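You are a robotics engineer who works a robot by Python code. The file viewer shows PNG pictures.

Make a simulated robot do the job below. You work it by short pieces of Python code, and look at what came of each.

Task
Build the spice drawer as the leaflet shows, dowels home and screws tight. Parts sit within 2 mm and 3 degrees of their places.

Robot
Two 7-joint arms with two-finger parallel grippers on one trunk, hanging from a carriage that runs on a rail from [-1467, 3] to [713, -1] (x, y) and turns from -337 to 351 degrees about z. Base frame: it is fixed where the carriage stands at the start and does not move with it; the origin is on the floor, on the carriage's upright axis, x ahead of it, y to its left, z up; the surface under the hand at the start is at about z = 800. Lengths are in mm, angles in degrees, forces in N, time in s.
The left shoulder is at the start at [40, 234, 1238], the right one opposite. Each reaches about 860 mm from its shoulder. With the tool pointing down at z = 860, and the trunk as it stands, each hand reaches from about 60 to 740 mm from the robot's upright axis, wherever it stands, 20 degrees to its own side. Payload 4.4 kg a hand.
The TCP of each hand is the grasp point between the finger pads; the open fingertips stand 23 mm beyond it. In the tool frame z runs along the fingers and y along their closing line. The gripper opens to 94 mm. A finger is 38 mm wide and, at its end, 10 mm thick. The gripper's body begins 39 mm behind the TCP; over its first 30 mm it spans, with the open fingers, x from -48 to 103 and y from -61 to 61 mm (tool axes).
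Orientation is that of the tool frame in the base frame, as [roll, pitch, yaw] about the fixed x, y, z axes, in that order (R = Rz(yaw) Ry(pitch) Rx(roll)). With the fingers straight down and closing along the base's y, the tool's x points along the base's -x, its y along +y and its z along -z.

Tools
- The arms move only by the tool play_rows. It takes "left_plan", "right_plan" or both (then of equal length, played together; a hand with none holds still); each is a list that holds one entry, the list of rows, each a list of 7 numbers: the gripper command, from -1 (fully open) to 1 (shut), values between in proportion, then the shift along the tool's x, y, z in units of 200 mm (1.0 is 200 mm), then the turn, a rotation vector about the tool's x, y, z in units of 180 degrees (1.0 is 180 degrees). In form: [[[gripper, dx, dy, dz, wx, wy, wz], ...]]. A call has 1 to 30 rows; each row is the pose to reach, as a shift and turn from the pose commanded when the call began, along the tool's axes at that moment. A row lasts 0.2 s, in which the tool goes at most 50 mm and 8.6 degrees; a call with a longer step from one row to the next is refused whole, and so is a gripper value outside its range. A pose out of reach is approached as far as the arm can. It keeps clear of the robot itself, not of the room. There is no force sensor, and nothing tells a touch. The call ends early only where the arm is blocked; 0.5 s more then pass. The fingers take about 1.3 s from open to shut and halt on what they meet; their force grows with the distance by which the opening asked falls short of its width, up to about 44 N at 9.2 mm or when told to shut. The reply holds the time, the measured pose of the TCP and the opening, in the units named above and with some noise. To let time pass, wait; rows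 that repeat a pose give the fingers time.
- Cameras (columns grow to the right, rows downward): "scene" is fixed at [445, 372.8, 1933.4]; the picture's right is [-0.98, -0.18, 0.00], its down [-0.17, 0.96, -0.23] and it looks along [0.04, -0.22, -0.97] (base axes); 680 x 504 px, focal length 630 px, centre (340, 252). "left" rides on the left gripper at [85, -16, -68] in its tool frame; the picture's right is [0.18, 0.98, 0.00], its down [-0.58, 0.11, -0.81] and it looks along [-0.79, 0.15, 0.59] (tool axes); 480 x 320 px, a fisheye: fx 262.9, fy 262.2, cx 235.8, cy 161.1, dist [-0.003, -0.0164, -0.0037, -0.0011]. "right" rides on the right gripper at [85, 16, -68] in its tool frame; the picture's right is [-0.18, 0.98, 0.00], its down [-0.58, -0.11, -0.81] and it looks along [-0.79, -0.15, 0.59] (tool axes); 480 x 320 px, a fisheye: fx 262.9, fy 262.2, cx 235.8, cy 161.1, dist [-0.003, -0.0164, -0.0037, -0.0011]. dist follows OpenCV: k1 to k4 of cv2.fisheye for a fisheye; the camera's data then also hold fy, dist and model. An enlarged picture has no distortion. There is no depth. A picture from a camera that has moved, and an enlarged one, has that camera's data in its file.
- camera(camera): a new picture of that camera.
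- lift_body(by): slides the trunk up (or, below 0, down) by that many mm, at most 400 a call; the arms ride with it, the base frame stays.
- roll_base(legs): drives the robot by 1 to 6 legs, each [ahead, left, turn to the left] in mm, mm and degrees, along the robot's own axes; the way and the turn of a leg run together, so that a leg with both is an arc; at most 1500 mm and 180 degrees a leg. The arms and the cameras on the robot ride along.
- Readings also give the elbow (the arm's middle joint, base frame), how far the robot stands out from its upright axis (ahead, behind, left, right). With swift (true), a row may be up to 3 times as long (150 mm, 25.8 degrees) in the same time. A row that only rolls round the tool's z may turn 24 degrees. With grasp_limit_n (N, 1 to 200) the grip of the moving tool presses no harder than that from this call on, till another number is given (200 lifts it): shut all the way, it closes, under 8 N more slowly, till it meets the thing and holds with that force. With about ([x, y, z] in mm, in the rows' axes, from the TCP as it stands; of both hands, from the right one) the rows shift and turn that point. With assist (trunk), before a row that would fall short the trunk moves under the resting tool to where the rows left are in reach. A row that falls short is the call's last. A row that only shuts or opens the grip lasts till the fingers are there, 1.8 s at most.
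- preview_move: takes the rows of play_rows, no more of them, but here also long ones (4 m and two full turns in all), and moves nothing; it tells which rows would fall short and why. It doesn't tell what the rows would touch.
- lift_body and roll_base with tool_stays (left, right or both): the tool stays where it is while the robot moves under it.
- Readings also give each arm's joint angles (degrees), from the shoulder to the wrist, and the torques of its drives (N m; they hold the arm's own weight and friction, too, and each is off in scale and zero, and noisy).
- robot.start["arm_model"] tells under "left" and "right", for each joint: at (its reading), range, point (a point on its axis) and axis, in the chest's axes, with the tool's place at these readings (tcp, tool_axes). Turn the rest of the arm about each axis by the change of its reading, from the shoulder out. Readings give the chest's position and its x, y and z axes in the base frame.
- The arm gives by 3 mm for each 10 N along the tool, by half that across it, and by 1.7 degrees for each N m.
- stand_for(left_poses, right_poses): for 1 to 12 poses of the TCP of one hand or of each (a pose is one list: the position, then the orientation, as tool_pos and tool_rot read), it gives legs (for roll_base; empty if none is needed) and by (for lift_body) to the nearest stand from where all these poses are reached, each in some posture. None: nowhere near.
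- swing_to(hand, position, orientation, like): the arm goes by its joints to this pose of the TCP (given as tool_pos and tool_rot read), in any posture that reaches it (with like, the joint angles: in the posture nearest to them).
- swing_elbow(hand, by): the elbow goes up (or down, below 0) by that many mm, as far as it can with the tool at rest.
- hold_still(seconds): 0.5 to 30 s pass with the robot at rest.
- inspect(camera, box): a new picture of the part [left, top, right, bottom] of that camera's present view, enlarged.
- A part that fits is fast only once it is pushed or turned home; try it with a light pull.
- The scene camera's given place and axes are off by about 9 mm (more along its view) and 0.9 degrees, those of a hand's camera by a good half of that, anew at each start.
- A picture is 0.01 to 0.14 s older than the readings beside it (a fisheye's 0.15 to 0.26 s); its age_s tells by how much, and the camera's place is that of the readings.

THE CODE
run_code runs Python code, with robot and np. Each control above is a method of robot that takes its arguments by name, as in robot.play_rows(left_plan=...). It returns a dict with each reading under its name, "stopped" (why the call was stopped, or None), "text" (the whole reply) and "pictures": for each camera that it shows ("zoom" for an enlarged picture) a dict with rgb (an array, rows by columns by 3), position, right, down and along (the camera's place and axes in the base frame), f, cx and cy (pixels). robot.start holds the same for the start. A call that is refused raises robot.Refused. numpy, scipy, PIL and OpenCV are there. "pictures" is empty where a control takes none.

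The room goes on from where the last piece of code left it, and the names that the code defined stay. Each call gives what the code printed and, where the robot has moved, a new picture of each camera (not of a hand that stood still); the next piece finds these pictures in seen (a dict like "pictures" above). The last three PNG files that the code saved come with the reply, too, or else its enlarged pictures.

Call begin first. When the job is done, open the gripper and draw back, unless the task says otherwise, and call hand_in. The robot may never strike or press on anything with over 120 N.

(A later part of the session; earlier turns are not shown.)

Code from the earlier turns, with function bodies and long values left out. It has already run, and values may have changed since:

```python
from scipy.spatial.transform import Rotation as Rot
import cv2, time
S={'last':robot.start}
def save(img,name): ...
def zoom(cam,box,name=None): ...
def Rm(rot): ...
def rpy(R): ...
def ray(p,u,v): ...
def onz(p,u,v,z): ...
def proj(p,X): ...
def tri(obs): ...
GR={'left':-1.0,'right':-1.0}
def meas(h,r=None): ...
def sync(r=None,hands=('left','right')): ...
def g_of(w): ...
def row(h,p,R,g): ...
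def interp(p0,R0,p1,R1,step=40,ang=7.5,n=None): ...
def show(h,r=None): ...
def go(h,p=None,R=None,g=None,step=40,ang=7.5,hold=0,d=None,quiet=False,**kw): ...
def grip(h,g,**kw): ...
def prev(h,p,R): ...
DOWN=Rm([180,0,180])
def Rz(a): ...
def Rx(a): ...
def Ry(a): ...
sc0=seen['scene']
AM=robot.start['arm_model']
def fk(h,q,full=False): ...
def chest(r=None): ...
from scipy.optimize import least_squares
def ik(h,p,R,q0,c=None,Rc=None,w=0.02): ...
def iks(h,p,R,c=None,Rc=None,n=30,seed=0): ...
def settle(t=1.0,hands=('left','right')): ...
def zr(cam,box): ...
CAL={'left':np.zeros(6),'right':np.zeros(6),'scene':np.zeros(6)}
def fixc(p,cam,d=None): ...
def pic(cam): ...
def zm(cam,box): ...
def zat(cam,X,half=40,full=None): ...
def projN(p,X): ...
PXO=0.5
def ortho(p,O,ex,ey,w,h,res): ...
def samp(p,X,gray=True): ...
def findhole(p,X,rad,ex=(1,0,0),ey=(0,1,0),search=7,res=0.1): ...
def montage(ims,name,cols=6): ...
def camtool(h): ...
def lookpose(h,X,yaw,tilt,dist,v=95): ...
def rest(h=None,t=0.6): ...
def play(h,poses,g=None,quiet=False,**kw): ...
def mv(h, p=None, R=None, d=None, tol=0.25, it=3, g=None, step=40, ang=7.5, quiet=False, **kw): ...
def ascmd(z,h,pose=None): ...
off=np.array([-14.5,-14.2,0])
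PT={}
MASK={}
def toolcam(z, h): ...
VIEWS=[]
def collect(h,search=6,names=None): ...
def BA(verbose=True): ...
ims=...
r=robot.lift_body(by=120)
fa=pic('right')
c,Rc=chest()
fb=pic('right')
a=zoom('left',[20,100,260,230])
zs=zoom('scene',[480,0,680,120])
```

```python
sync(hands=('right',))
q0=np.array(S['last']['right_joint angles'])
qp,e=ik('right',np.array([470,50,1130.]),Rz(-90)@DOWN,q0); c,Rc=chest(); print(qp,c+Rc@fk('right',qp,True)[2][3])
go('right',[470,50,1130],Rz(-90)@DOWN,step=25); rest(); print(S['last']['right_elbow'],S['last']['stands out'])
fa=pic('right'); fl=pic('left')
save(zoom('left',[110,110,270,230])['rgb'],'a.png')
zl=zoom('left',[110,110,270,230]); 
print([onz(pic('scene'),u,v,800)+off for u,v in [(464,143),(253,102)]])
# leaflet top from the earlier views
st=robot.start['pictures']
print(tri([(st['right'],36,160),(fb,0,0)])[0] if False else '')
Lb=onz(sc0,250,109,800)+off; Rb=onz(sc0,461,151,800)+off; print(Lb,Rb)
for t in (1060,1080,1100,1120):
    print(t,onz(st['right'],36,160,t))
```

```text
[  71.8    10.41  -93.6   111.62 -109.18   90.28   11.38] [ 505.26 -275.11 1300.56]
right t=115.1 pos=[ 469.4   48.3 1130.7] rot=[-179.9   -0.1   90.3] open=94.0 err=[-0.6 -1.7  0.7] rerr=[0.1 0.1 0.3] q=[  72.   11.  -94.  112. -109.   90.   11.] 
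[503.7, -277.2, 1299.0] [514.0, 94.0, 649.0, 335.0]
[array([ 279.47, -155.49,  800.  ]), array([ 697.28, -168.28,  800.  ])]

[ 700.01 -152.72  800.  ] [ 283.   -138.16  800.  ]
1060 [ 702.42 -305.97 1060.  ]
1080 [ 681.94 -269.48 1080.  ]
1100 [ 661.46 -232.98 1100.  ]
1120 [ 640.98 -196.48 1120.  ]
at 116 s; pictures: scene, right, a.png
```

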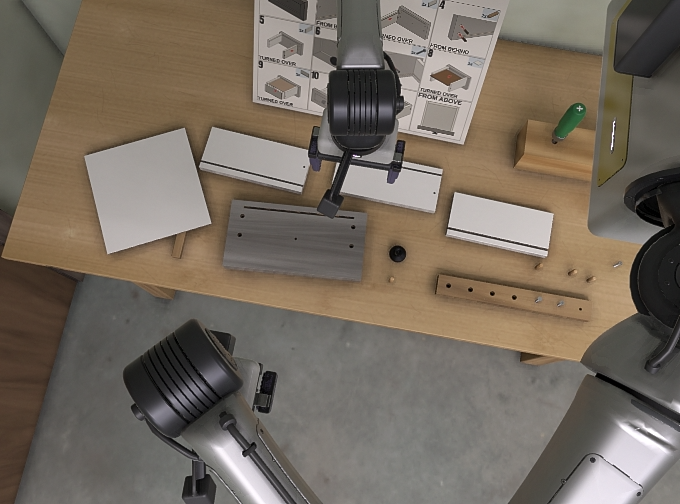

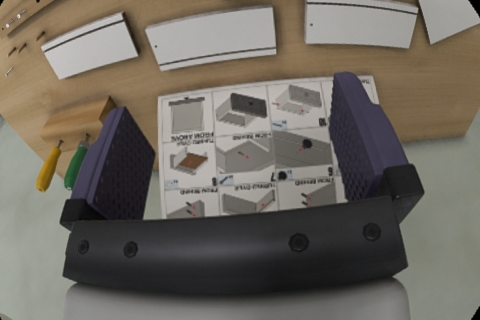

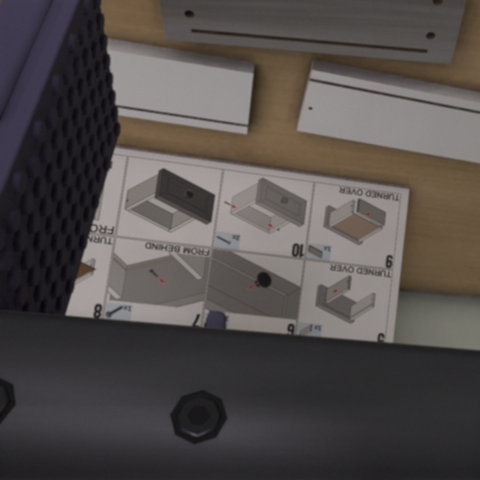

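```python
def dbox(P,lo,hi):
    d=np.maximum(np.maximum(np.array(lo)-P,P-np.array(hi)),0); return np.linalg.norm(d,axis=-1)
def dleaf(P):
    # wedge: the leaning sheet and all behind it
    n=np.array([0,265,165.]); n/=np.linalg.norm(n); s=(P-np.array([0,-152,800.]))@n
    return np.maximum(dbox(P,[268,-420,800],[708,-150,1075]),s)
OBS={'wall':lambda P:P[:,1]+402,'leaflet':dleaf,'drivers':lambda P:dbox(P,[5,-215,800],[150,-140,1015]),'cab':lambda P:1180-P[:,0],
     'table':lambda P:dbox(P,[-270,-400,760],[1095,212,800])}
def handpts(p,R,h,opening=94):
    s=1 if h=='right' else -1; w=opening/2
    L=[[x,y,z,0] for x in (-48,0,45) for y in (-61,0,61) for z in (-39,-69)]+[[x,y,z,0] for x in (-19,19) for y in (-w-10,w+10) for z in (23,)]+[[88,16*s,-72,26],[60,8*s,-85,15],[0,0,-100,48]]
    L=np.array(L,float); return p+L[:,:3]@R.T,L[:,3]
def armpts(h,q,c,Rc):
    p,R,pts,axs=fk(h,q,True); pts=c+pts@Rc.T; P=[];r=[]
    for a,b,rad in ((1,3,58),(3,5,50)):
        for t in np.linspace(0,1,6): P.append(pts[a]*(1-t)+pts[b]*t); r.append(rad)
    P.append(pts[3]); r.append(64); P.append(pts[5]); r.append(58)
    return np.array(P),np.array(r,float),c+Rc@p,Rc@R
def clear(h,q,c,Rc,opening=94):
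    P,r,p,R=armpts(h,q,c,Rc); Ph,rh=handpts(p,R,h,opening)
    return {k:(float((f(P)-r).min()),float((f(Ph)-rh).min())) for k,f in OBS.items()}
def simpath(h,poses,q=None,c=None,Rc=None):
    if c is None: c,Rc=chest()
    q=np.array(S['last'][h+'_joint angles']) if q is None else np.array(q,float); rg=np.array(AM[h]['range']); worst={}; emax=0; marg=1e9; jump=0
    for p,R in poses:
        qn,e=ik(h,p,R,q,c,Rc); jump=max(jump,np.abs(qn-q)[:6].max()); q=qn; emax=max(emax,e); marg=min(marg,np.minimum(q-rg[:,0],rg[:,1]-q).min())
        for k,v in clear(h,q,c,Rc,94*(1-GR[h])/2).items(): worst[k]=np.minimum(worst.get(k,v),v)
    return q,emax,marg,jump,worst
def guard(h,poses,skip=()):
    q,e,m,j,w=simpath(h,poses); bad=[]
    if e>2: bad.append(f'ik err {e:.1f}')
    for k,(a,b) in w.items():
        if a<25: bad.append(f'arm-{k} {a:.0f}')
        if k not in skip and b<(0.5 if k=='table' else 12): bad.append(f'hand-{k} {b:.0f}')
    if bad: raise RuntimeError(f'GUARD {bad} q={np.round(q)}')
_play=play
def play(h,poses,g=None,quiet=False,skip=(),noguard=False,**kw):
    if not noguard: guard(h,poses,skip)
    return _play(h,poses,g,quiet,**kw)
def stand(x,hd,z): return np.array([x,-2.,z]),Rz(hd)
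def standclear(x,hd,z):
    c,Rc=stand(x,hd,z); return {h:{k:np.round(v).tolist() for k,v in clear(h,S['last'][h+'_joint angles'],c,Rc).items()} for h in ('left','right')}
def goto(x=None,hd=None,z=None):
    x0,_,h0=S['last']['robot x, y, heading']; z0=S['last']['chest position'][2]
    x=x0 if x is None else x; hd=h0 if hd is None else hd; z=z0 if z is None else z
    seq=[(x0,h0,z0+t*(max(z,z0)-z0)) for t in (0,.5,1)]+[(x0,h0+t*(hd-h0),max(z,z0)) for t in np.linspace(0,1,8)]+[(x0+t*(x-x0),hd,max(z,z0)) for t in np.linspace(0,1,10)]+[(x,hd,max(z,z0)+t*(z-max(z,z0))) for t in (.5,1)]
    for s_ in seq:
        for h,w in standclear(*s_).items():
            for k,v in w.items():
                if min(v)<25: raise RuntimeError(f'GUARD base {s_} {h} {k} {v}')
    if z>z0+1: r=robot.lift_body(by=z-z0); S['last']=r; assert not r['stopped'],r['text']
    if abs(hd-h0)>0.5: r=robot.roll_base(legs=[[0,0,hd-h0]]); S['last']=r; assert not r['stopped'],r['text']
    x1,_,h1=S['last']['robot x, y, heading']
    if abs(x-x1)>3:
        a=np.radians(h1); r=robot.roll_base(legs=[[(x-x1)*np.cos(a),-(x-x1)*np.sin(a),0]]); S['last']=r; assert not r['stopped'],r['text']
    if z<z0-1: r=robot.lift_body(by=z-z0); S['last']=r; assert not r['stopped'],r['text']
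    settle(1.5); print('stand',S['last']['robot x, y, heading'],S['last']['chest position'])
for st_ in [(200,35,1350),(250,45,1350),(150,25,1350)]:
    c,Rc=stand(*st_)
    for X,yaw in [([460,80,860],0),([665,90,860],0),([375,134,830],0),([460,80,860],90),([665,90,1060],0)]:
        q,e=ik('right',X,Rz(yaw)@DOWN,S['last']['right_joint angles'],c,Rc); w=clear('right',q,c,Rc)
        print(st_,X,yaw,np.round(q),round(e,1),{k:round(v[0]) for k,v in w.items()})
```

```text
(200, 35, 1350) [460, 80, 860] 0 [  61.   25. -122.  117. -137.   69.  -36.] 0.0 {'wall': 173, 'leaflet': 164, 'drivers': 322, 'cab': 429, 'table': 164}
(200, 35, 1350) [665, 90, 860] 0 [  66.   37. -113.   96. -118.   57.  -73.] 0.0 {'wall': 165, 'leaflet': 135, 'drivers': 341, 'cab': 400, 'table': 164}
(200, 35, 1350) [375, 134, 830] 0 [  56.    8. -123.  107. -137.   70.  -28.] 0.0 {'wall': 173, 'leaflet': 217, 'drivers': 297, 'cab': 487, 'table': 134}
(200, 35, 1350) [460, 80, 860] 90 [  72.   15. -137.  117. -135.   57. -112.] 0.2 {'wall': 173, 'leaflet': 217, 'drivers': 322, 'cab': 423, 'table': 164}
(200, 35, 1350) [665, 90, 1060] 0 [  80.   47.  -99.  118. -105.   79.  -72.] 0.0 {'wall': 117, 'leaflet': 157, 'drivers': 341, 'cab': 381, 'table': 364}
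(250, 45, 1350) [460, 80, 860] 0 [  56.   25. -124.  122. -144.   73.  -19.] 0.0 {'wall': 205, 'leaflet': 214, 'drivers': 322, 'cab': 376, 'table': 164}
(250, 45, 1350) [665, 90, 860] 0 [  64.   46. -116.  109. -128.   57.  -55.] 0.0 {'wall': 197, 'leaflet': 164, 'drivers': 388, 'cab': 322, 'table': 164}
(250, 45, 1350) [375, 134, 830] 0 [  52.    8. -124.  110. -141.   73.  -14.] 0.0 {'wall': 205, 'leaflet': 243, 'drivers': 297, 'cab': 449, 'table': 134}
(250, 45, 1350) [460, 80, 860] 90 [  69.   15. -140.  122. -143.   62.  -94.] 0.0 {'wall': 205, 'leaflet': 243, 'drivers': 322, 'cab': 382, 'table': 164}
(250, 45, 1350) [665, 90, 1060] 0 [  78.   57. -102.  132. -110.   79.  -57.] 0.0 {'wall': 146, 'leaflet': 181, 'drivers': 388, 'cab': 304, 'table': 364}
(150, 25, 1350) [460, 80, 860] 0 [  64.   21. -119.  108. -129.   65.  -52.] 0.0 {'wall': 147, 'leaflet': 127, 'drivers': 303, 'cab': 499, 'table': 164}
(150, 25, 1350) [665, 90, 860] 0 [  66.   25. -109.   80. -109.   59.  -91.] 0.0 {'wall': 147, 'leaflet': 121, 'drivers': 303, 'cab': 457, 'table': 164}
(150, 25, 1350) [375, 134, 830] 0 [  58.    6. -122.  101. -131.   67.  -42.] 0.0 {'wall': 147, 'leaflet': 177, 'drivers': 293, 'cab': 542, 'table': 134}
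(150, 25, 1350) [460, 80, 860] 90 [  74.   13. -133.  108. -126.   54. -132.] 0.0 {'wall': 147, 'leaflet': 197, 'drivers': 303, 'cab': 486, 'table': 164}
(150, 25, 1350) [665, 90, 1060] 0 [  80.   34.  -98.  101. -101.   79.  -86.] 0.0 {'wall': 108, 'leaflet': 151, 'drivers': 303, 'cab': 457, 'table': 364}
at 116 s; pictures: none, as the robot has not moved
```

```python
goto(hd=30)
print(S['last']['right_tool_pos'],S['last']['left_tool_pos'],S['last']['stands out'])
goto(x=190,z=1360)
ims=[]
def mvto(h,p,R=None,**kw):
    sync(hands=(h,)); return go(h,p,R,**kw)
for X,yaw,tilt,dist in [([470,100,820],-60,35,220),([400,100,820],-110,20,300),([520,100,820],-140,10,260)]:
    p,R=lookpose('right',X,yaw,tilt,dist); print(p); mvto('right',p,R); rest(t=0.8); print(S['last']['right_elbow']); ims+=collect('right',search=5)
montage(ims,'a.png',cols=9); BA()
```

```text
stand [112.7, -2.7, 30.4] [112.2, -1.2, 1419.2]
[394.8, 223.9, 1129.5] [314.5, 554.6, 1248.1] [514.0, 94.0, 649.0, 336.0]
stand [187.8, 3.7, 30.3] [189.6, 0.7, 1362.2]
[486.39  90.75 933.58]
right t=124.7 pos=[487.2  90.  933.8] rot=[179.7 -35.1 119.8] open=94.0 err=[ 0.81 -0.75  0.22] rerr=[ 0.21 -0.16 -0.37] q=[  48.   44.  -97.  121. -133.   42.   -7.] 
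[644.8, -282.9, 1162.4]
[ 431.19  130.5  1009.13]
Traceback (most recent call last):
  File "code24", line 7, in mvto
    sync(hands=(h,)); return go(h,p,R,**kw)
                             ~~^^^^^^^^^^^^
  File "code4", line 38, in go
    return play(h,ps,g,quiet=quiet,**kw)
  File "code23", line 39, in play
    if not noguard: guard(h,poses,skip)
                    ~~~~~^^^^^^^^^^^^^^
  File "code23", line 36, in guard
    if bad: raise RuntimeError(f'GUARD {bad} q={np.round(q)}')
            ^^^^^^^^^^^^^^^^^^^^^^^^^^^^^^^^^^^^^^^^^^^^^^^^^^
RuntimeError: GUARD ['arm-leaflet 12'] q=[  36.   24.  -83.  134. -155.   97.   54.]
at 125 s; pictures: scene, right, left, 318_zoom.png, 319_zoom.png, 320_zoom.png
```

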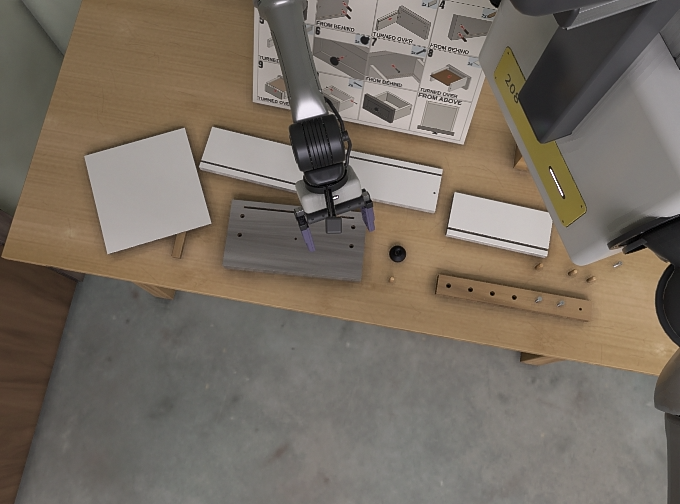

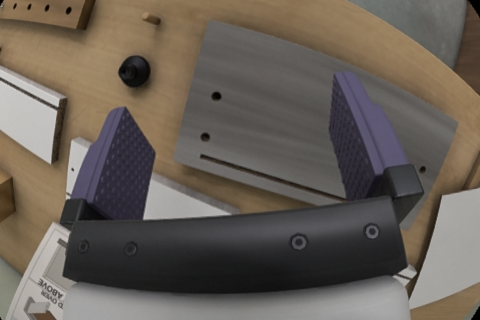

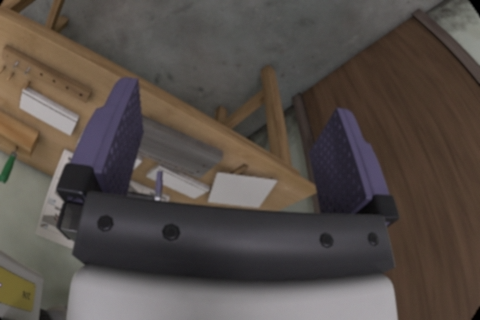

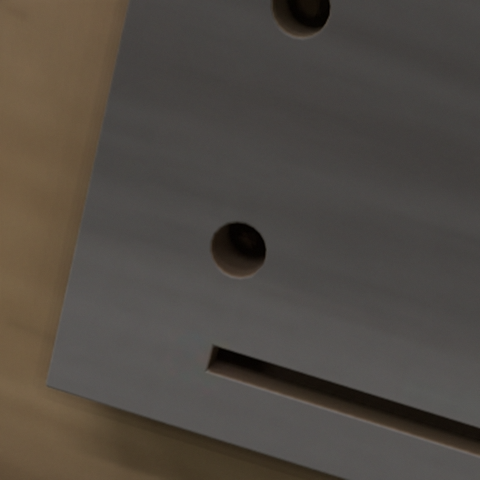

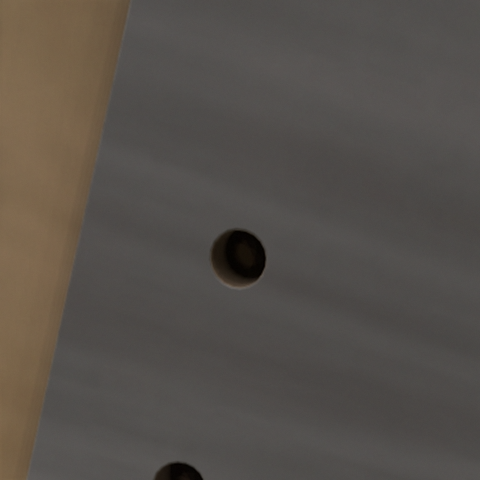

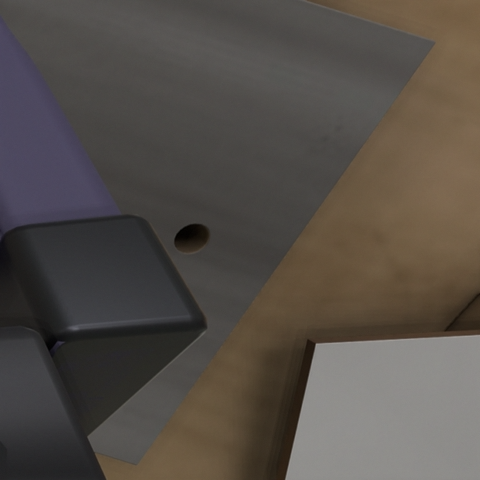

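```python
mvto('right',[470,130,1000],Rz(-60)@DOWN)
print(S['last']['right_elbow'])
r=robot.swing_elbow(hand='right',by=100); S['last']=r; settle(0.5); print(r['stopped'],S['last']['right_elbow'],S['last']['right_joint angles'])
for X,yaw,tilt,dist in [([400,100,820],-110,0,300),([520,100,820],-150,0,260),([400,110,820],-175,0,260)]:
    p,R=lookpose('right',X,yaw,tilt,dist); print(p); mvto('right',p,R); rest(t=0.8); print(S['last']['right_elbow']); ims+=collect('right',search=5)
montage(ims,'a.png',cols=9); BA()
```

```text
right t=127.1 pos=[ 470.5  131.5 1000.4] rot=[-179.9    0.1  119.8] open=94.0 err=[0.5 1.5 0.4] rerr=[-0.14  0.04 -0.2 ] q=[  62.   23.  -98.  123. -122.   89.   13.] 
[668.6, -125.0, 1186.2]
None [695.6, -73.2, 1288.7] [80.8, 16.8, -118.4, 122.7, -115.4, 69.7, 23.0]
[452.5  189.06 984.27]
right t=130.6 pos=[451.2 188.7 984.9] rot=[-179.9    0.1   70.2] open=94.0 err=[-1.3  -0.36  0.63] rerr=[-0.06  0.13  0.2 ] q=[  71.   11. -109.  112. -116.   77.   68.] 
[664.7, -42.8, 1233.9]
[593.59 126.06 953.3 ]
right t=133.2 pos=[595.6 125.5 952. ] rot=[-179.8    0.1   30.1] open=94.0 err=[ 2.01 -0.56 -1.3 ] rerr=[0.12 0.19 0.1 ] q=[  69.   30. -106.  107. -116.   71.   84.] 
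[694.6, -163.1, 1232.2]
[477.7  102.52 953.3 ]
right t=135.3 pos=[476.9 102.1 953.8] rot=[-179.9   -0.3    4.6] open=94.0 err=[-0.8  -0.42  0.5 ] rerr=[ 0.12 -0.29 -0.4 ] q=[  60.   26. -104.  122. -128.   83.  127.] 
[668.6, -152.3, 1177.0]
right [ 1.64 -1.18  0.64 -0.   -0.06  0.2 ] +- [0.42 0.75 1.13 0.06 0.13 0.15]
left [-0. -0. -0.  0. -0.  0.] +- [4.  4.  4.  0.6 0.6 0.6]
scene [ 0. -0. -0.  0.  0. -0.] +- [ 9.  9. 15.  1.  1.  1.]
f1 [461.97  57.8  826.77] [0.31 0.3  0.96]
f2 [459.13  93.65 826.62] [0.28 0.26 0.95]
f3 [666.34  73.71 826.8 ] [0.73 0.67 1.02]
f4 [663.44 109.66 826.85] [0.72 0.62 0.99]
fc [561.62  98.65 826.66] [0.39 0.35 0.96]
r1 [274.59 132.65 819.47] [1.42 0.77 1.55]
r2 [234.55 132.54 819.4 ] [1.81 0.9  1.69]
r3 [194.67 132.51 819.45] [17.45  2.21  9.64]
sA [574.36 -45.86 815.14] [0.59 0.73 0.99]
sB [323.54 -38.84 815.79] [1.03 1.27 1.49]
resid mm 0.027606938573635522 0.08086830648499296 pose corr rms [0.31 0.25 0.21 0.03 0.03 0.04]
at 136 s; pictures: scene, right, a.png
```

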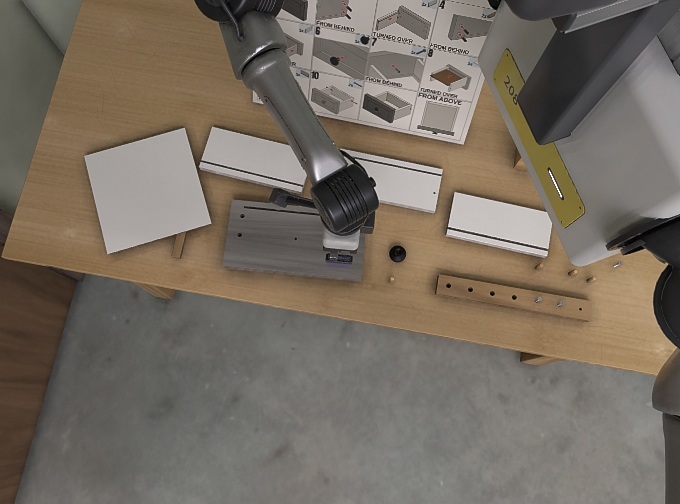

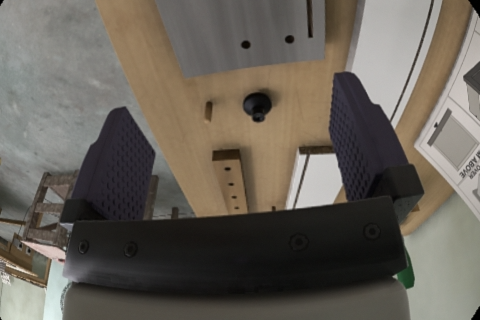

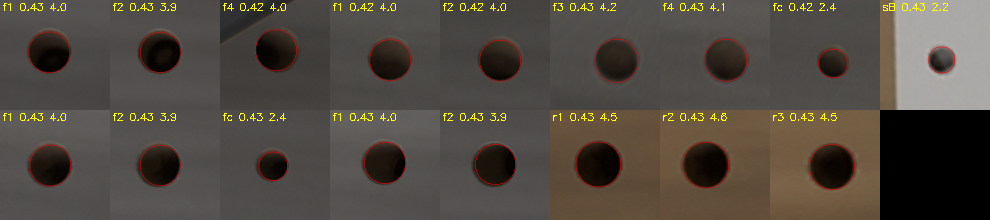

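```python
f=pic('right'); V1={}
V1['knob']=zat('right',[373,86,812],full=f); V1['dow']=zat('right',[377,134,812],full=f); V1['back']=zat('right',[288,10,808],full=f)
save(V1['knob']['rgb'],'a.png'); save(V1['dow']['rgb'],'b.png'); save(V1['back']['rgb'],'c.png')
```

```text
at 136 s; pictures: a.png, b.png, c.png
```

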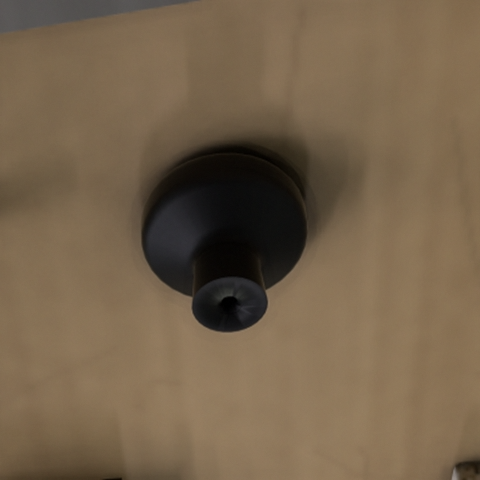

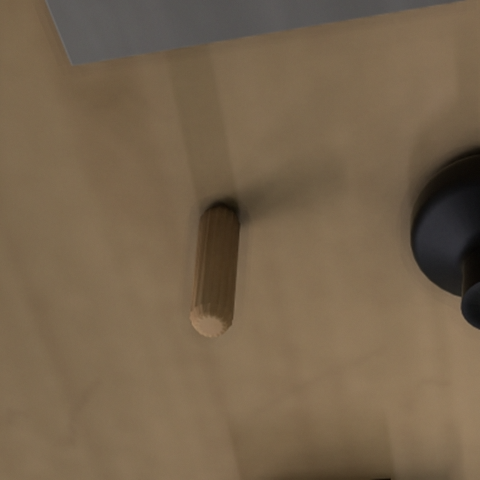

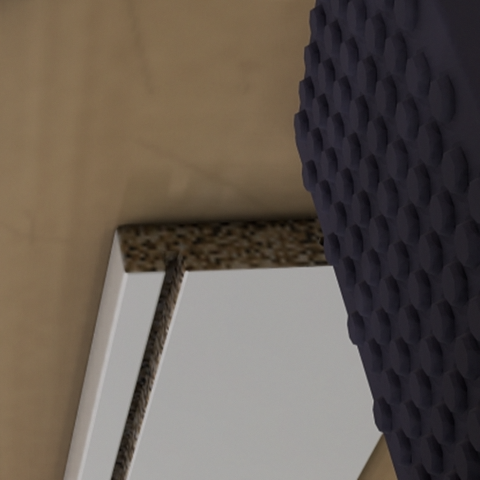

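```python
def inview(p,X,m=6):
    uv=projN(p,X); H,W=p['rgb'].shape[:2]
    ok=(uv[...,0]>m)&(uv[...,0]<W-m)&(uv[...,1]>m)&(uv[...,1]<H-m)&((X-p['position'])@p['along']>0)
    return ok
def handmask(p,X):
    cam=p['cam']
    if cam=='scene' or p.get('nomask'): return np.ones(X.shape[:-1],bool)
    q=dict(p); q.update(f=262.9,fy=262.2,cx=235.8,cy=161.1,model='fisheye',dist=np.array([-0.003,-0.0164,-0.0037,-0.0011]))
    uv=projN(q,X); u=np.clip(uv[...,0],0,479).astype(int); v=np.clip(uv[...,1],0,319).astype(int); return MASK[cam][v,u]>0
def edgepts(p,A,B,search=2.5,n=12,pol=0,minq=4,t0=0.06,t1=0.94):
    # returns rays through the strongest edge near segment AB; pol>0: brighter on the left of A->B as seen
    A=np.array(A,float);B=np.array(B,float); e=(B-A)/np.linalg.norm(B-A); out=[]
    L=np.linalg.norm(B-A)*(t1-t0)/n
    for t in np.linspace(t0,t1,n):
        X=A+(B-A)*t; v=X-p['position']; nn=np.cross(e,v); nn/=np.linalg.norm(nn)
        s=np.arange(-search-0.3,search+0.31,0.05); a=np.linspace(-min(L/2,3),min(L/2,3),9)
        G=X+s[None,:,None]*nn+a[:,None,None]*e
        if not(inview(p,G).all() and handmask(p,G).all()): continue
        pr=samp(p,G,gray=False).mean(0); pr=cv2.GaussianBlur(pr[None].astype(np.float32),(0,0),2.0)[0]
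        g=np.gradient(pr,axis=0)/0.05
        q=np.linalg.norm(g,axis=1)/np.sqrt(3) if pol==0 else pol*g.mean(1)
        q[:6]=0;q[-6:]=0; i=int(np.argmax(q))
        if q[i]<minq or i<7 or i>len(s)-8: continue
        di=0.5*(q[i-1]-q[i+1])/(q[i-1]-2*q[i]+q[i+1]-1e-9)
        Y=X+(s[i]+0.05*di)*nn; d=Y-p['position']; out.append((p['position'],d/np.linalg.norm(d)))
    return out
def lineres(obs,A,B):
    e=(B-A)/np.linalg.norm(B-A); O=np.array([o[0] for o in obs]); D=np.array([o[1] for o in obs])
    N=np.cross(e,D); N/=np.linalg.norm(N,axis=1)[:,None]; return ((O-A)*N).sum(1)
def fitedges(model,x0,pics,searches=(4,1.5,0.8),prior=None,verbose=True,n=12,minq=4):
    # model(x) -> list of (A,B,pol) or (A,B,pol,[picture indices])
    x=np.array(x0,float); x00=x.copy(); prior=np.full(len(x),50.) if prior is None else np.array(prior,float)
    for s in searches:
        O=[]
        for k,ed in enumerate(model(x)):
            ob=[]
            for i,p in enumerate(pics):
                if len(ed)>3 and i not in ed[3]: continue
                ob+=edgepts(p,ed[0],ed[1],search=s,pol=ed[2],n=n,minq=minq)
            O.append(ob)
        def res(x):
            return np.concatenate([lineres(ob,np.array(ed[0],float),np.array(ed[1],float))/0.15 for ob,ed in zip(O,model(x)) if ob]+[(x-x00)/prior])
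        so=least_squares(res,x,loss='cauchy',f_scale=max(1,s/0.15/4)); x=so.x
    if verbose:
        print('fit',x,'n',[len(o) for o in O],'med',[round(float(np.median(np.abs(lineres(ob,np.array(ed[0],float),np.array(ed[1],float))))),2) if ob else None for ob,ed in zip(O,model(x))])
    return x
def draw(p,edges,col=(255,0,0),im=None,pts=()):
    im=p['rgb'].copy() if im is None else im
    for ed in edges:
        X=np.linspace(ed[0],ed[1],20); uv=projN(p,X)-PXO
        if np.abs(uv).max()<5000: cv2.polylines(im,[np.round(uv*16).astype(np.int32)],False,col,1,cv2.LINE_AA,4)
    for X in pts:
        u,v=projN(p,np.array(X,float))-PXO; cv2.drawMarker(im,(int(round(u)),int(round(v))),(0,255,0),0,9,1)
    return im
def circ(C,r,ex=(1,0,0),ey=(0,1,0),n=16):
    P=[np.array(C,float)+r*(np.cos(a)*np.array(ex)+np.sin(a)*np.array(ey)) for a in np.linspace(0,2*np.pi,n+1)]
    return [(P[i],P[i+1]) for i in range(n)]
def gridview(p,O,ex,ey,w,h,res,tick=10,gain=1.0,lab=(0,0)):
    im,a,b=ortho(p,O,ex,ey,w,h,res); im=np.clip(im*float(gain),0,255).astype(np.uint8); ov=im.copy()
    for t in np.arange(np.ceil((a[0]+lab[0])/tick)*tick,a[-1]+lab[0],tick):
        j=int(round((t-lab[0]-a[0])/res)); cv2.line(ov,(j,0),(j,im.shape[0]),(0,255,255),1)
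    for t in np.arange(np.ceil((b[0]+lab[1])/tick)*tick,b[-1]+lab[1],tick):
        i=int(round((t-lab[1]-b[0])/res)); cv2.line(ov,(0,i),(im.shape[1],i),(0,255,255),1)
    im=cv2.addWeighted(im,0.8,ov,0.2,0)
    for t in np.arange(np.ceil((a[0]+lab[0])/tick)*tick,a[-1]+lab[0],tick):
        cv2.putText(im,f'{t:g}',(int(round((t-lab[0]-a[0])/res))+1,10),0,0.33,(255,255,0),1)
    for t in np.arange(np.ceil((b[0]+lab[1])/tick)*tick,b[-1]+lab[1],tick):
        cv2.putText(im,f'{t:g}',(1,int(round((t-lab[1]-b[0])/res))-2),0,0.33,(255,255,0),1)
    return im
def topview(p,X,w,h,res,tick=10,gain=1.0):
    # x to the right, y downward (a mirror of the view from above)
    return gridview(p,X,(1,0,0),(0,1,0),w,h,res,tick,gain,lab=(X[0],X[1]))
def tiles(cam,boxes=None):
    boxes=boxes or [[u,v,u+130,v+130] for v in (0,90) for u in (15,120,225,330)]
    return [zm(cam,b) for b in boxes]
# scene camera into the calibration
def collect_scene():
    f=pic('scene'); obs={}; ims=[]
    for n,(X,rad) in PT.items():
        z=zat('scene',X+S['soff'],half=56,full=f); Y,s,r_,vis=findhole(z,X+S['soff'],rad,search=S['ssearch']); cv2.putText(vis,f'{n} {s:.2f}',(2,10),0,0.35,(255,255,0),1); ims.append(vis)
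        if s>0.25:
            dd=Y-z['position']; dd=np.array([dd@z['right'],dd@z['down'],dd@z['along']]); obs[n]=dd/np.linalg.norm(dd)
    a=f['raw']; Rn=np.c_[a['right'],a['down'],a['along']]; u,_,vt=np.linalg.svd(Rn)
    return dict(h='scene',P=np.array(a['position']),R=u@vt,obs=obs),ims
mvto('right',[700,130,1000],Rz(-150)@DOWN)
p,R=lookpose('right',[740,-40,810],-150,0,260); print(p); mvto('right',p,R); rest(t=0.8); ims=collect('right',search=4)
V2=tiles('right'); f2=pic('right')
save(zat('right',[765,-55,808],full=f2)['rgb'],'a.png')
```

```text
right t=137.7 pos=[ 699.5  132.5 1001.3] rot=[-180.     0.2   30.2] open=94.0 err=[-0.5  2.5  1.3] rerr=[-0.1   0.17  0.2 ] q=[  75.   33. -101.   96. -105.   73.   66.] 
[813.59 -13.94 943.3 ]
right t=139.1 pos=[814.3 -15.8 942.2] rot=[-179.9    0.2   30. ] open=94.0 err=[ 0.71 -1.86 -1.1 ] rerr=[-0.01  0.22 -0.  ] q=[  70.   48. -101.   84. -102.   63.   40.]
at 140 s; pictures: scene, right, a.png
```

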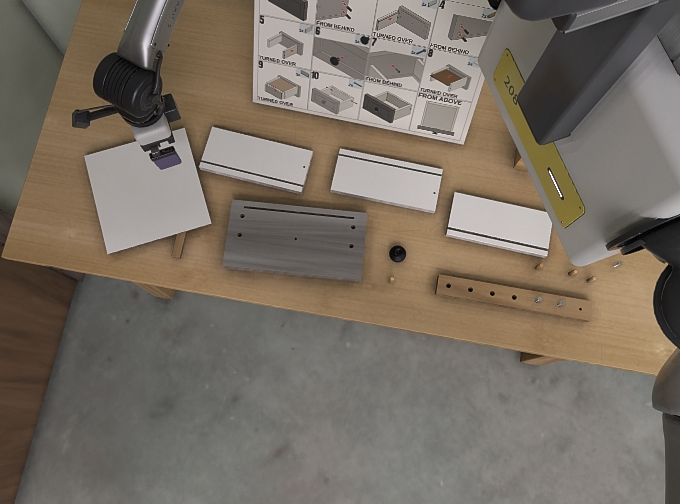

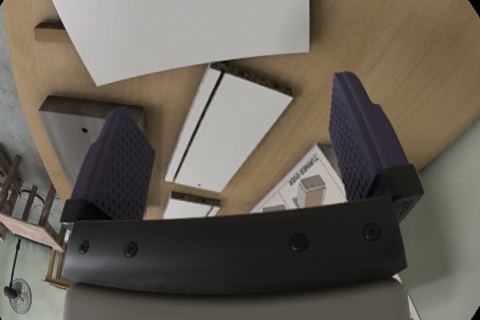

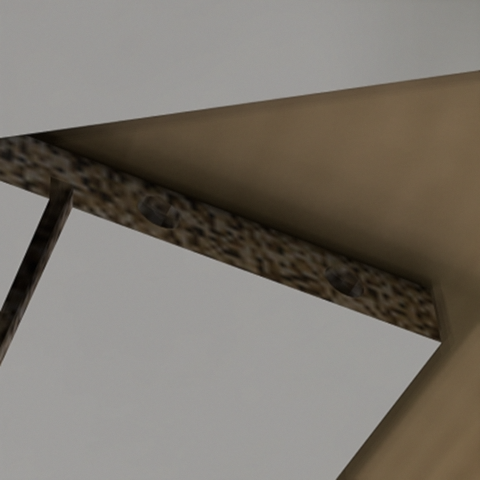

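```python
S['soff']=-off; S['ssearch']=9
v,ims=collect_scene(); VIEWS.append(v); BA(); montage(ims,'a.png',cols=6)
S['soff']=np.zeros(3); S['ssearch']=3
scn=pic('scene')
save(topview(zm('scene',[180,110,380,258]),[640,10,815],360,260,0.5,20),'b.png')
save(topview(zm('scene',[70,110,250,280]),[860,50,815],330,330,0.5,20),'c.png')
```

```text
right [ 1.8  -0.96  0.27  0.01 -0.13  0.26] +- [0.35 0.71 0.89 0.06 0.08 0.1 ]
left [-0. -0.  0.  0. -0.  0.] +- [4.  4.  4.  0.6 0.6 0.6]
scene [ 0.95  4.74 -7.81  0.64  0.67 -0.22] +- [4.02 3.28 2.67 0.16 0.2  0.11]
f1 [461.88  57.69 826.79] [0.27 0.24 0.93]
f2 [459.09  93.6  826.64] [0.27 0.24 0.93]
f3 [666.62  73.29 826.76] [0.45 0.42 0.96]
f4 [663.81 109.3  826.77] [0.44 0.39 0.94]
fc [561.75  98.44 826.66] [0.29 0.26 0.93]
r1 [272.96 132.93 818.39] [0.59 0.55 1.01]
r2 [232.85 132.87 818.42] [0.68 0.62 1.03]
r3 [192.84 132.85 818.48] [0.78 0.7  1.06]
r4 [153.18 133.18 819.82] [ 4.97  4.23 18.94]
r7 [ 33.48 133.24 820.43] [ 6.82  4.16 18.4 ]
sA [574.29 -46.33 815.13] [0.35 0.43 0.95]
sB [322.95 -39.18 815.54] [0.6  0.57 1.08]
resid mm 0.028103244667677232 0.08460962005510009 pose corr rms [0.33 0.22 0.21 0.03 0.03 0.04]
at 140 s; pictures: a.png, b.png, c.png
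```

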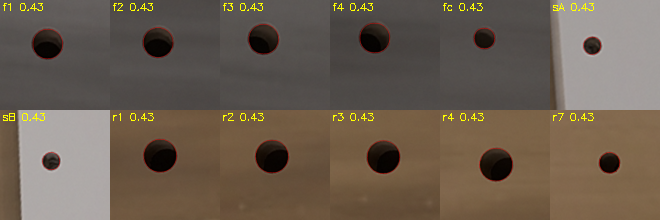

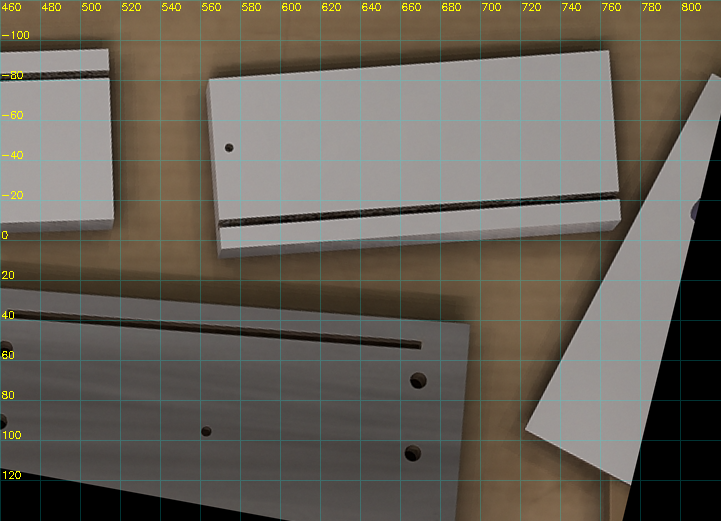

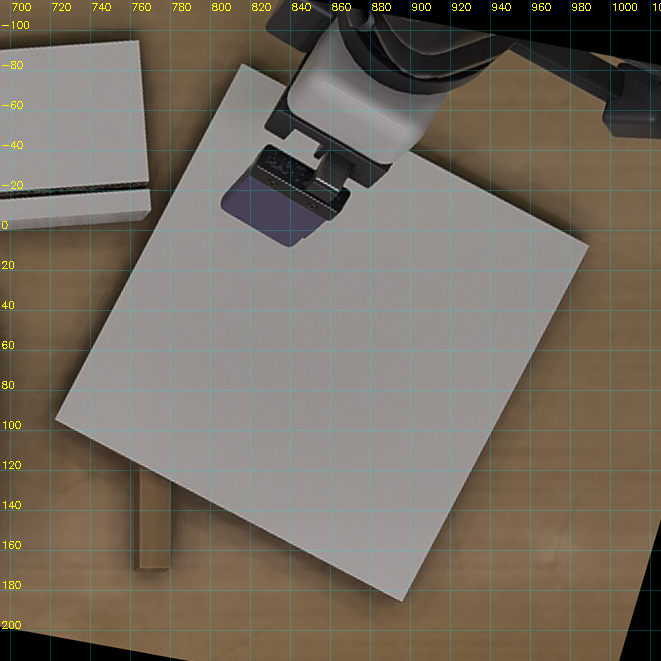

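```python
def refix(p):
    q=dict(p['raw']); q['rgb']=p['rgb']; return fixc(q,p['cam'])
V2=[refix(p) for p in V2]
def rect(cx,cy,yaw,L,W,z):
    R=Rz(yaw); P=[np.array([cx,cy,z])+R@np.array([a*L/2,b*W/2,0]) for a,b in((-1,-1),(1,-1),(1,1),(-1,1))]
    return [(P[i],P[(i+1)%4],0) for i in range(4)]
def boardm(x,z,gs):
    cx,cy,yaw,L,W,g0,g1=x; R=Rz(yaw); C=np.array([cx,cy,z]); E=rect(cx,cy,yaw,L,W,z)
    for g in (g0,g1): E.append((C+R@[-L*0.38,gs*(W/2-g),0],C+R@[L*0.38,gs*(W/2-g),0],0))
    return E
SA=[zm('scene',[195,120,320,205])]; SB=[zm('scene',[325,140,450,220])]; SF=[zm('scene',[215,190,300,280]),zm('scene',[290,195,375,290])]
xa=fitedges(lambda x:boardm(x,815.2,1),[667.5,-45.5,-4,200,85,10.5,14],SA,searches=(1.5,1,0.6))
xa2=fitedges(lambda x:boardm(x,815.2,1),xa,V2,searches=(1.5,1,0.6))
xb=fitedges(lambda x:boardm(x,815.3,-1),[415,-49,-2,200,85,10.5,14],SB,searches=(2,1,0.6))
xf=fitedges(lambda x:boardm(x,826.7,-1),[561.7,98.4,4.4,252,128,14,17.5],SF,searches=(6,2,1,0.6))
save(draw(SA[0],boardm(xa,815.2,1)),'a.png');save(draw(SB[0],boardm(xb,815.3,-1)),'b.png');montage([draw(s,boardm(xf,826.7,-1)) for s in SF],'c.png')
```

```text
fit [667.27 -45.41  -4.11 200.39  85.19  10.61  14.5 ] n [12, 12, 12, 12, 12, 12] med [0.01, 0.01, 0.01, 0.01, 0.01, 0.01]
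fit [667.92 -45.86  -4.01 200.43  85.09  10.59  14.49] n [18, 20, 16, 12, 16, 16] med [0.02, 0.03, 0.03, 0.02, 0.02, 0.03]
fit [415.24 -49.83  -1.88 200.31  85.17  10.62  14.5 ] n [12, 12, 12, 12, 12, 12] med [0.01, 0.0, 0.01, 0.01, 0.01, 0.0]
fit [561.66  98.2    4.37 252.22 125.58  14.52  14.52] n [16, 12, 16, 12, 17, 17] med [0.01, 0.03, 0.01, 0.02, 0.0, 0.0]
at 140 s; pictures: a.png, b.png, c.png
```

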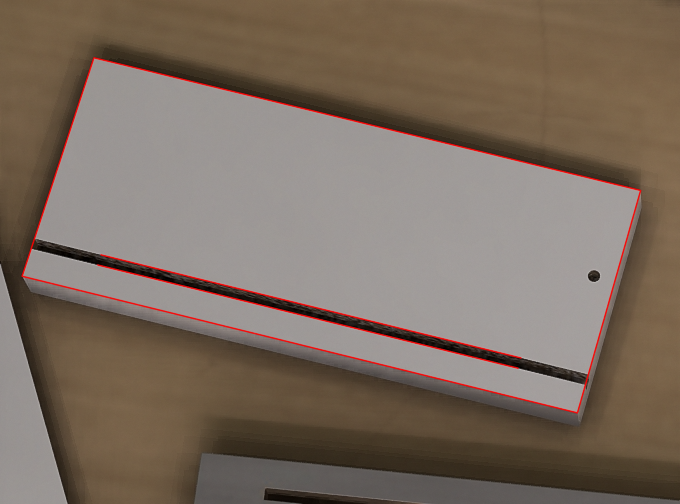

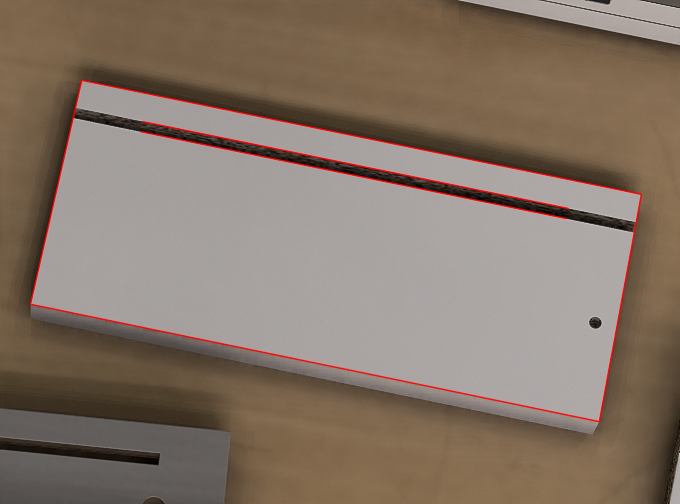

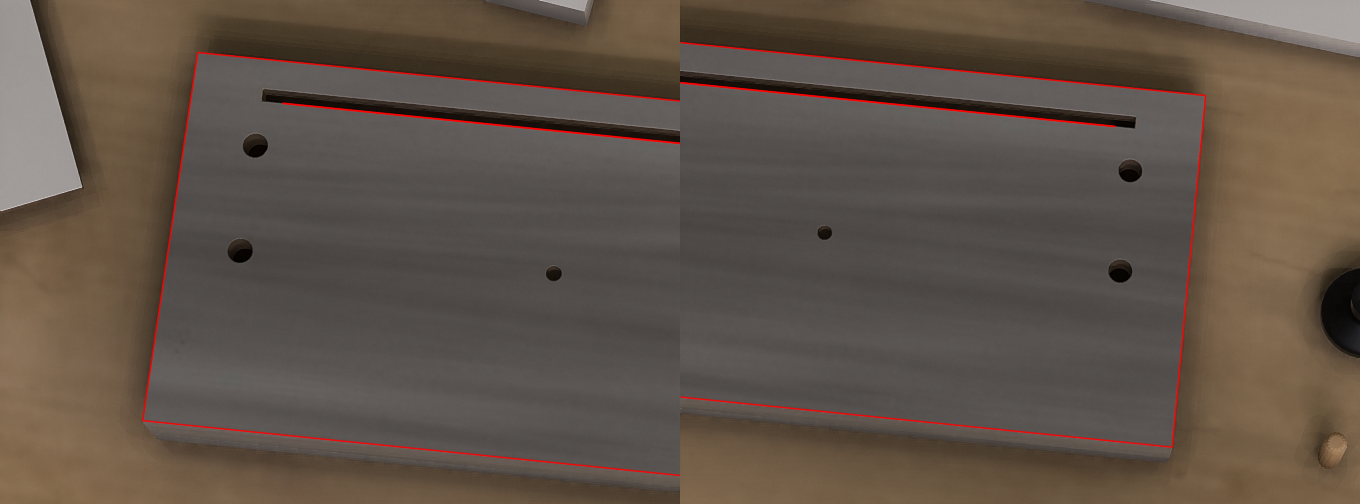

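```python
def cyledges(pics,A,B,r,r2=None):
    A=np.array(A,float);B=np.array(B,float); E=[]; r2=r if r2 is None else r2
    for i,p in enumerate(pics):
        n=np.cross(B-A,(A+B)/2-p['position']); n/=np.linalg.norm(n)
        for s in (-1,1): E.append((A+s*r*n,B+s*r2*n,0,[i]))
    return E
def drawE(pics,E,pts=()):
    return [draw(p,[e for e in E if len(e)<4 or i in e[3]],pts=pts) for i,p in enumerate(pics)]
def crop(im,p,X,half=100):
    u,v=proj(p,X); H,W=im.shape[:2]; u=int(np.clip(u,half,W-half)); v=int(np.clip(v,half,H-half)); return im[v-half:v+half,u-half:u+half]
for k in V1: V1[k]=refix(V1[k])
sk=zat('scene',[375,110,810],half=56)
print(tri([(V1['dow'],208,326),(sk,*proj(sk,[377,134,832]))]))
save(sk['rgb'],'a.png')
save(gridview(zat('right',[765,-55,808]),np.array([667.9,-45.86,808])+Rz(-4.05)@[100.1,0,0],Rz(-4.05)@[0,1,0],(0,0,-1),100,24,0.15,5,gain=1.8,lab=(0,-808)),'b.png')
```

```text
(array([378.49, 137.14, 834.11]), [array([15. ,  6.6]), array([-6. ,  7.9])])
at 140 s; pictures: a.png, b.png
```

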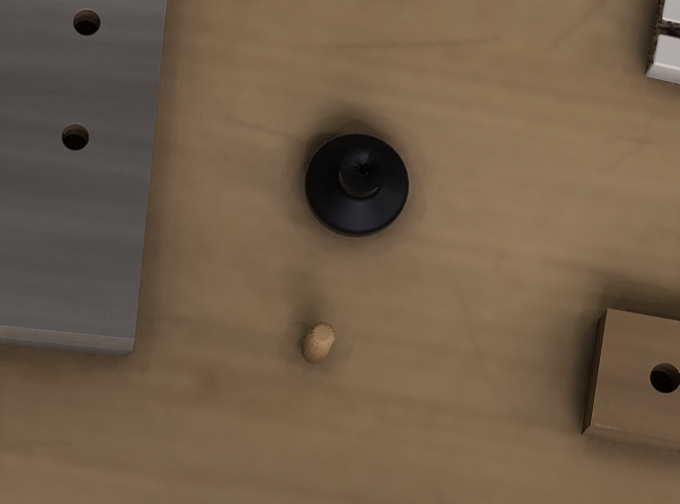

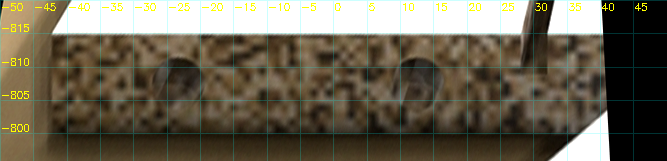

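```python
D1,e=tri([(V1['dow'],208,326),(sk,322,333)]); print(D1,e)
KN,e=tri([(V1['knob'],229,303),(sk,362.5,169)]); print(KN,e)
pics=[V1['dow'],sk]
x=fitedges(lambda x:cyledges(pics[:1],[x[0],x[1],804],[x[0],x[1],826],x[2]),[D1[0],D1[1],4],pics,prior=[0.3,5,1],searches=(1.5,1))
montage([crop(draw(V1['dow'],circ([D1[0],D1[1],800.2],3)+circ([D1[0],D1[1],D1[2]],3)),V1['dow'],[D1[0],D1[1],815],120),
 draw(V1['knob'],circ([KN[0],KN[1],KN[2]],7)+circ([KN[0],KN[1],806],16))[120:360,110:350],
 crop(draw(sk,circ([KN[0],KN[1],KN[2]],7)+circ([KN[0],KN[1],806],16)),sk,KN,120)],'a.png')
mvto('right',[600,100,1000],Rz(-90)@DOWN)
```

```text
[376.89 140.39 830.5 ] [array([0.3, 0.1]), array([-0.1,  0.2])]
[372.44  87.37 825.84] [array([-0.9, -0.3]), array([ 0.2, -0.5])]
fit [376.89 139.84   3.93] n [12, 12] med [0.08, 0.01]
right t=142.1 pos=[598.2 101.6 999.9] rot=[179.3  -0.1  90. ] open=94.0 err=[-1.8  1.6 -0.1] rerr=[ 0.1 -0.7 -0. ] q=[  76.   34. -108.  115. -113.   72.   26.]
at 142 s; pictures: scene, right, a.png
```

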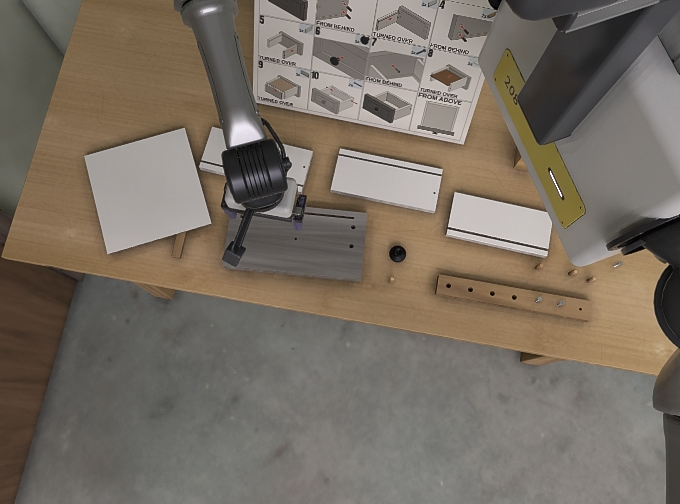

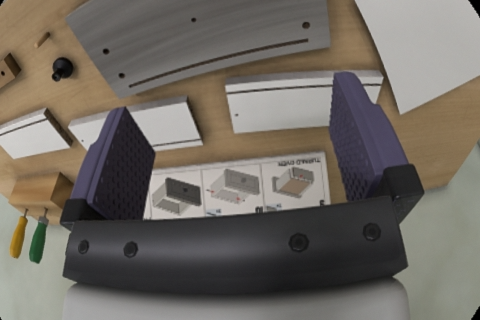

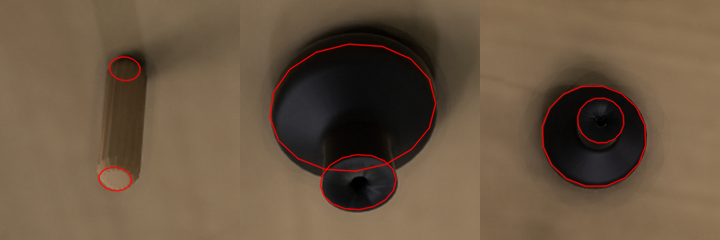

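```python
def tpic(p,h):
    # the picture's camera expressed in the tool frame
    t,Rc=camtool(h); d=CAL[h]; q=dict(p); q['position']=t+Rc@d[:3]; R=Rc@Rot.from_rotvec(np.radians(d[3:])).as_matrix(); q['right'],q['down'],q['along']=R.T; q['nomask']=True; return q
def tzoom(h,X,half=40):
    f=tpic(dict(f=262.9,fy=262.2,cx=235.8,cy=161.1,model='fisheye',dist=np.array([-0.003,-0.0164,-0.0037,-0.0011])),h)
    u,v=proj(f,X); u=int(np.clip(round(u),half,480-half)); v=int(np.clip(round(v),half,320-half))
    return zm(h,[u-half,v-half,u+half,v+half])
grip('right',g_of(10)); rest('right')
z=tpic(tzoom('right',[0,0,15],70),'right'); w=S['last']['right_opening']/2
E=[]
for s in (-1,1): E+=[([19,s*w,23],[-19,s*w,23]),([19,s*w,23],[19,s*w,-10]),([19,s*w,23],[19,s*(w+10),23])]
E=[(np.array(a,float),np.array(b,float)) for a,b in E]
zz=dict(z); zz['rgb']=np.clip(z['rgb']*1.6,0,255).astype(np.uint8)
save(draw(zz,E,pts=[[0,0,0],[0,0,23]]),'a.png')
p,R=meas('right'); zs=zat('scene',p,half=50); save(zs['rgb'],'b.png')
zl=zat('left',p,half=30); save(zl['rgb'],'c.png')
```

```text
right t=143.6 pos=[597.8 101.7 999.8] rot=[179.4  -0.1  90. ] open=10.6 err=[-2.2  1.7 -0.2] rerr=[ 0.1 -0.6 -0. ] q=[  76.   34. -108.  115. -113.   72.   27.] 
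right t=144.2 pos=[597.9 101.7 999.9] rot=[179.4  -0.1  90. ] open=10.6 err=[-2.1  1.7 -0.1] rerr=[ 0.1 -0.6 -0. ] q=[  76.   34. -108.  115. -113.   72.   27.]
at 144 s; pictures: scene, right, a.png, b.png, c.png
```

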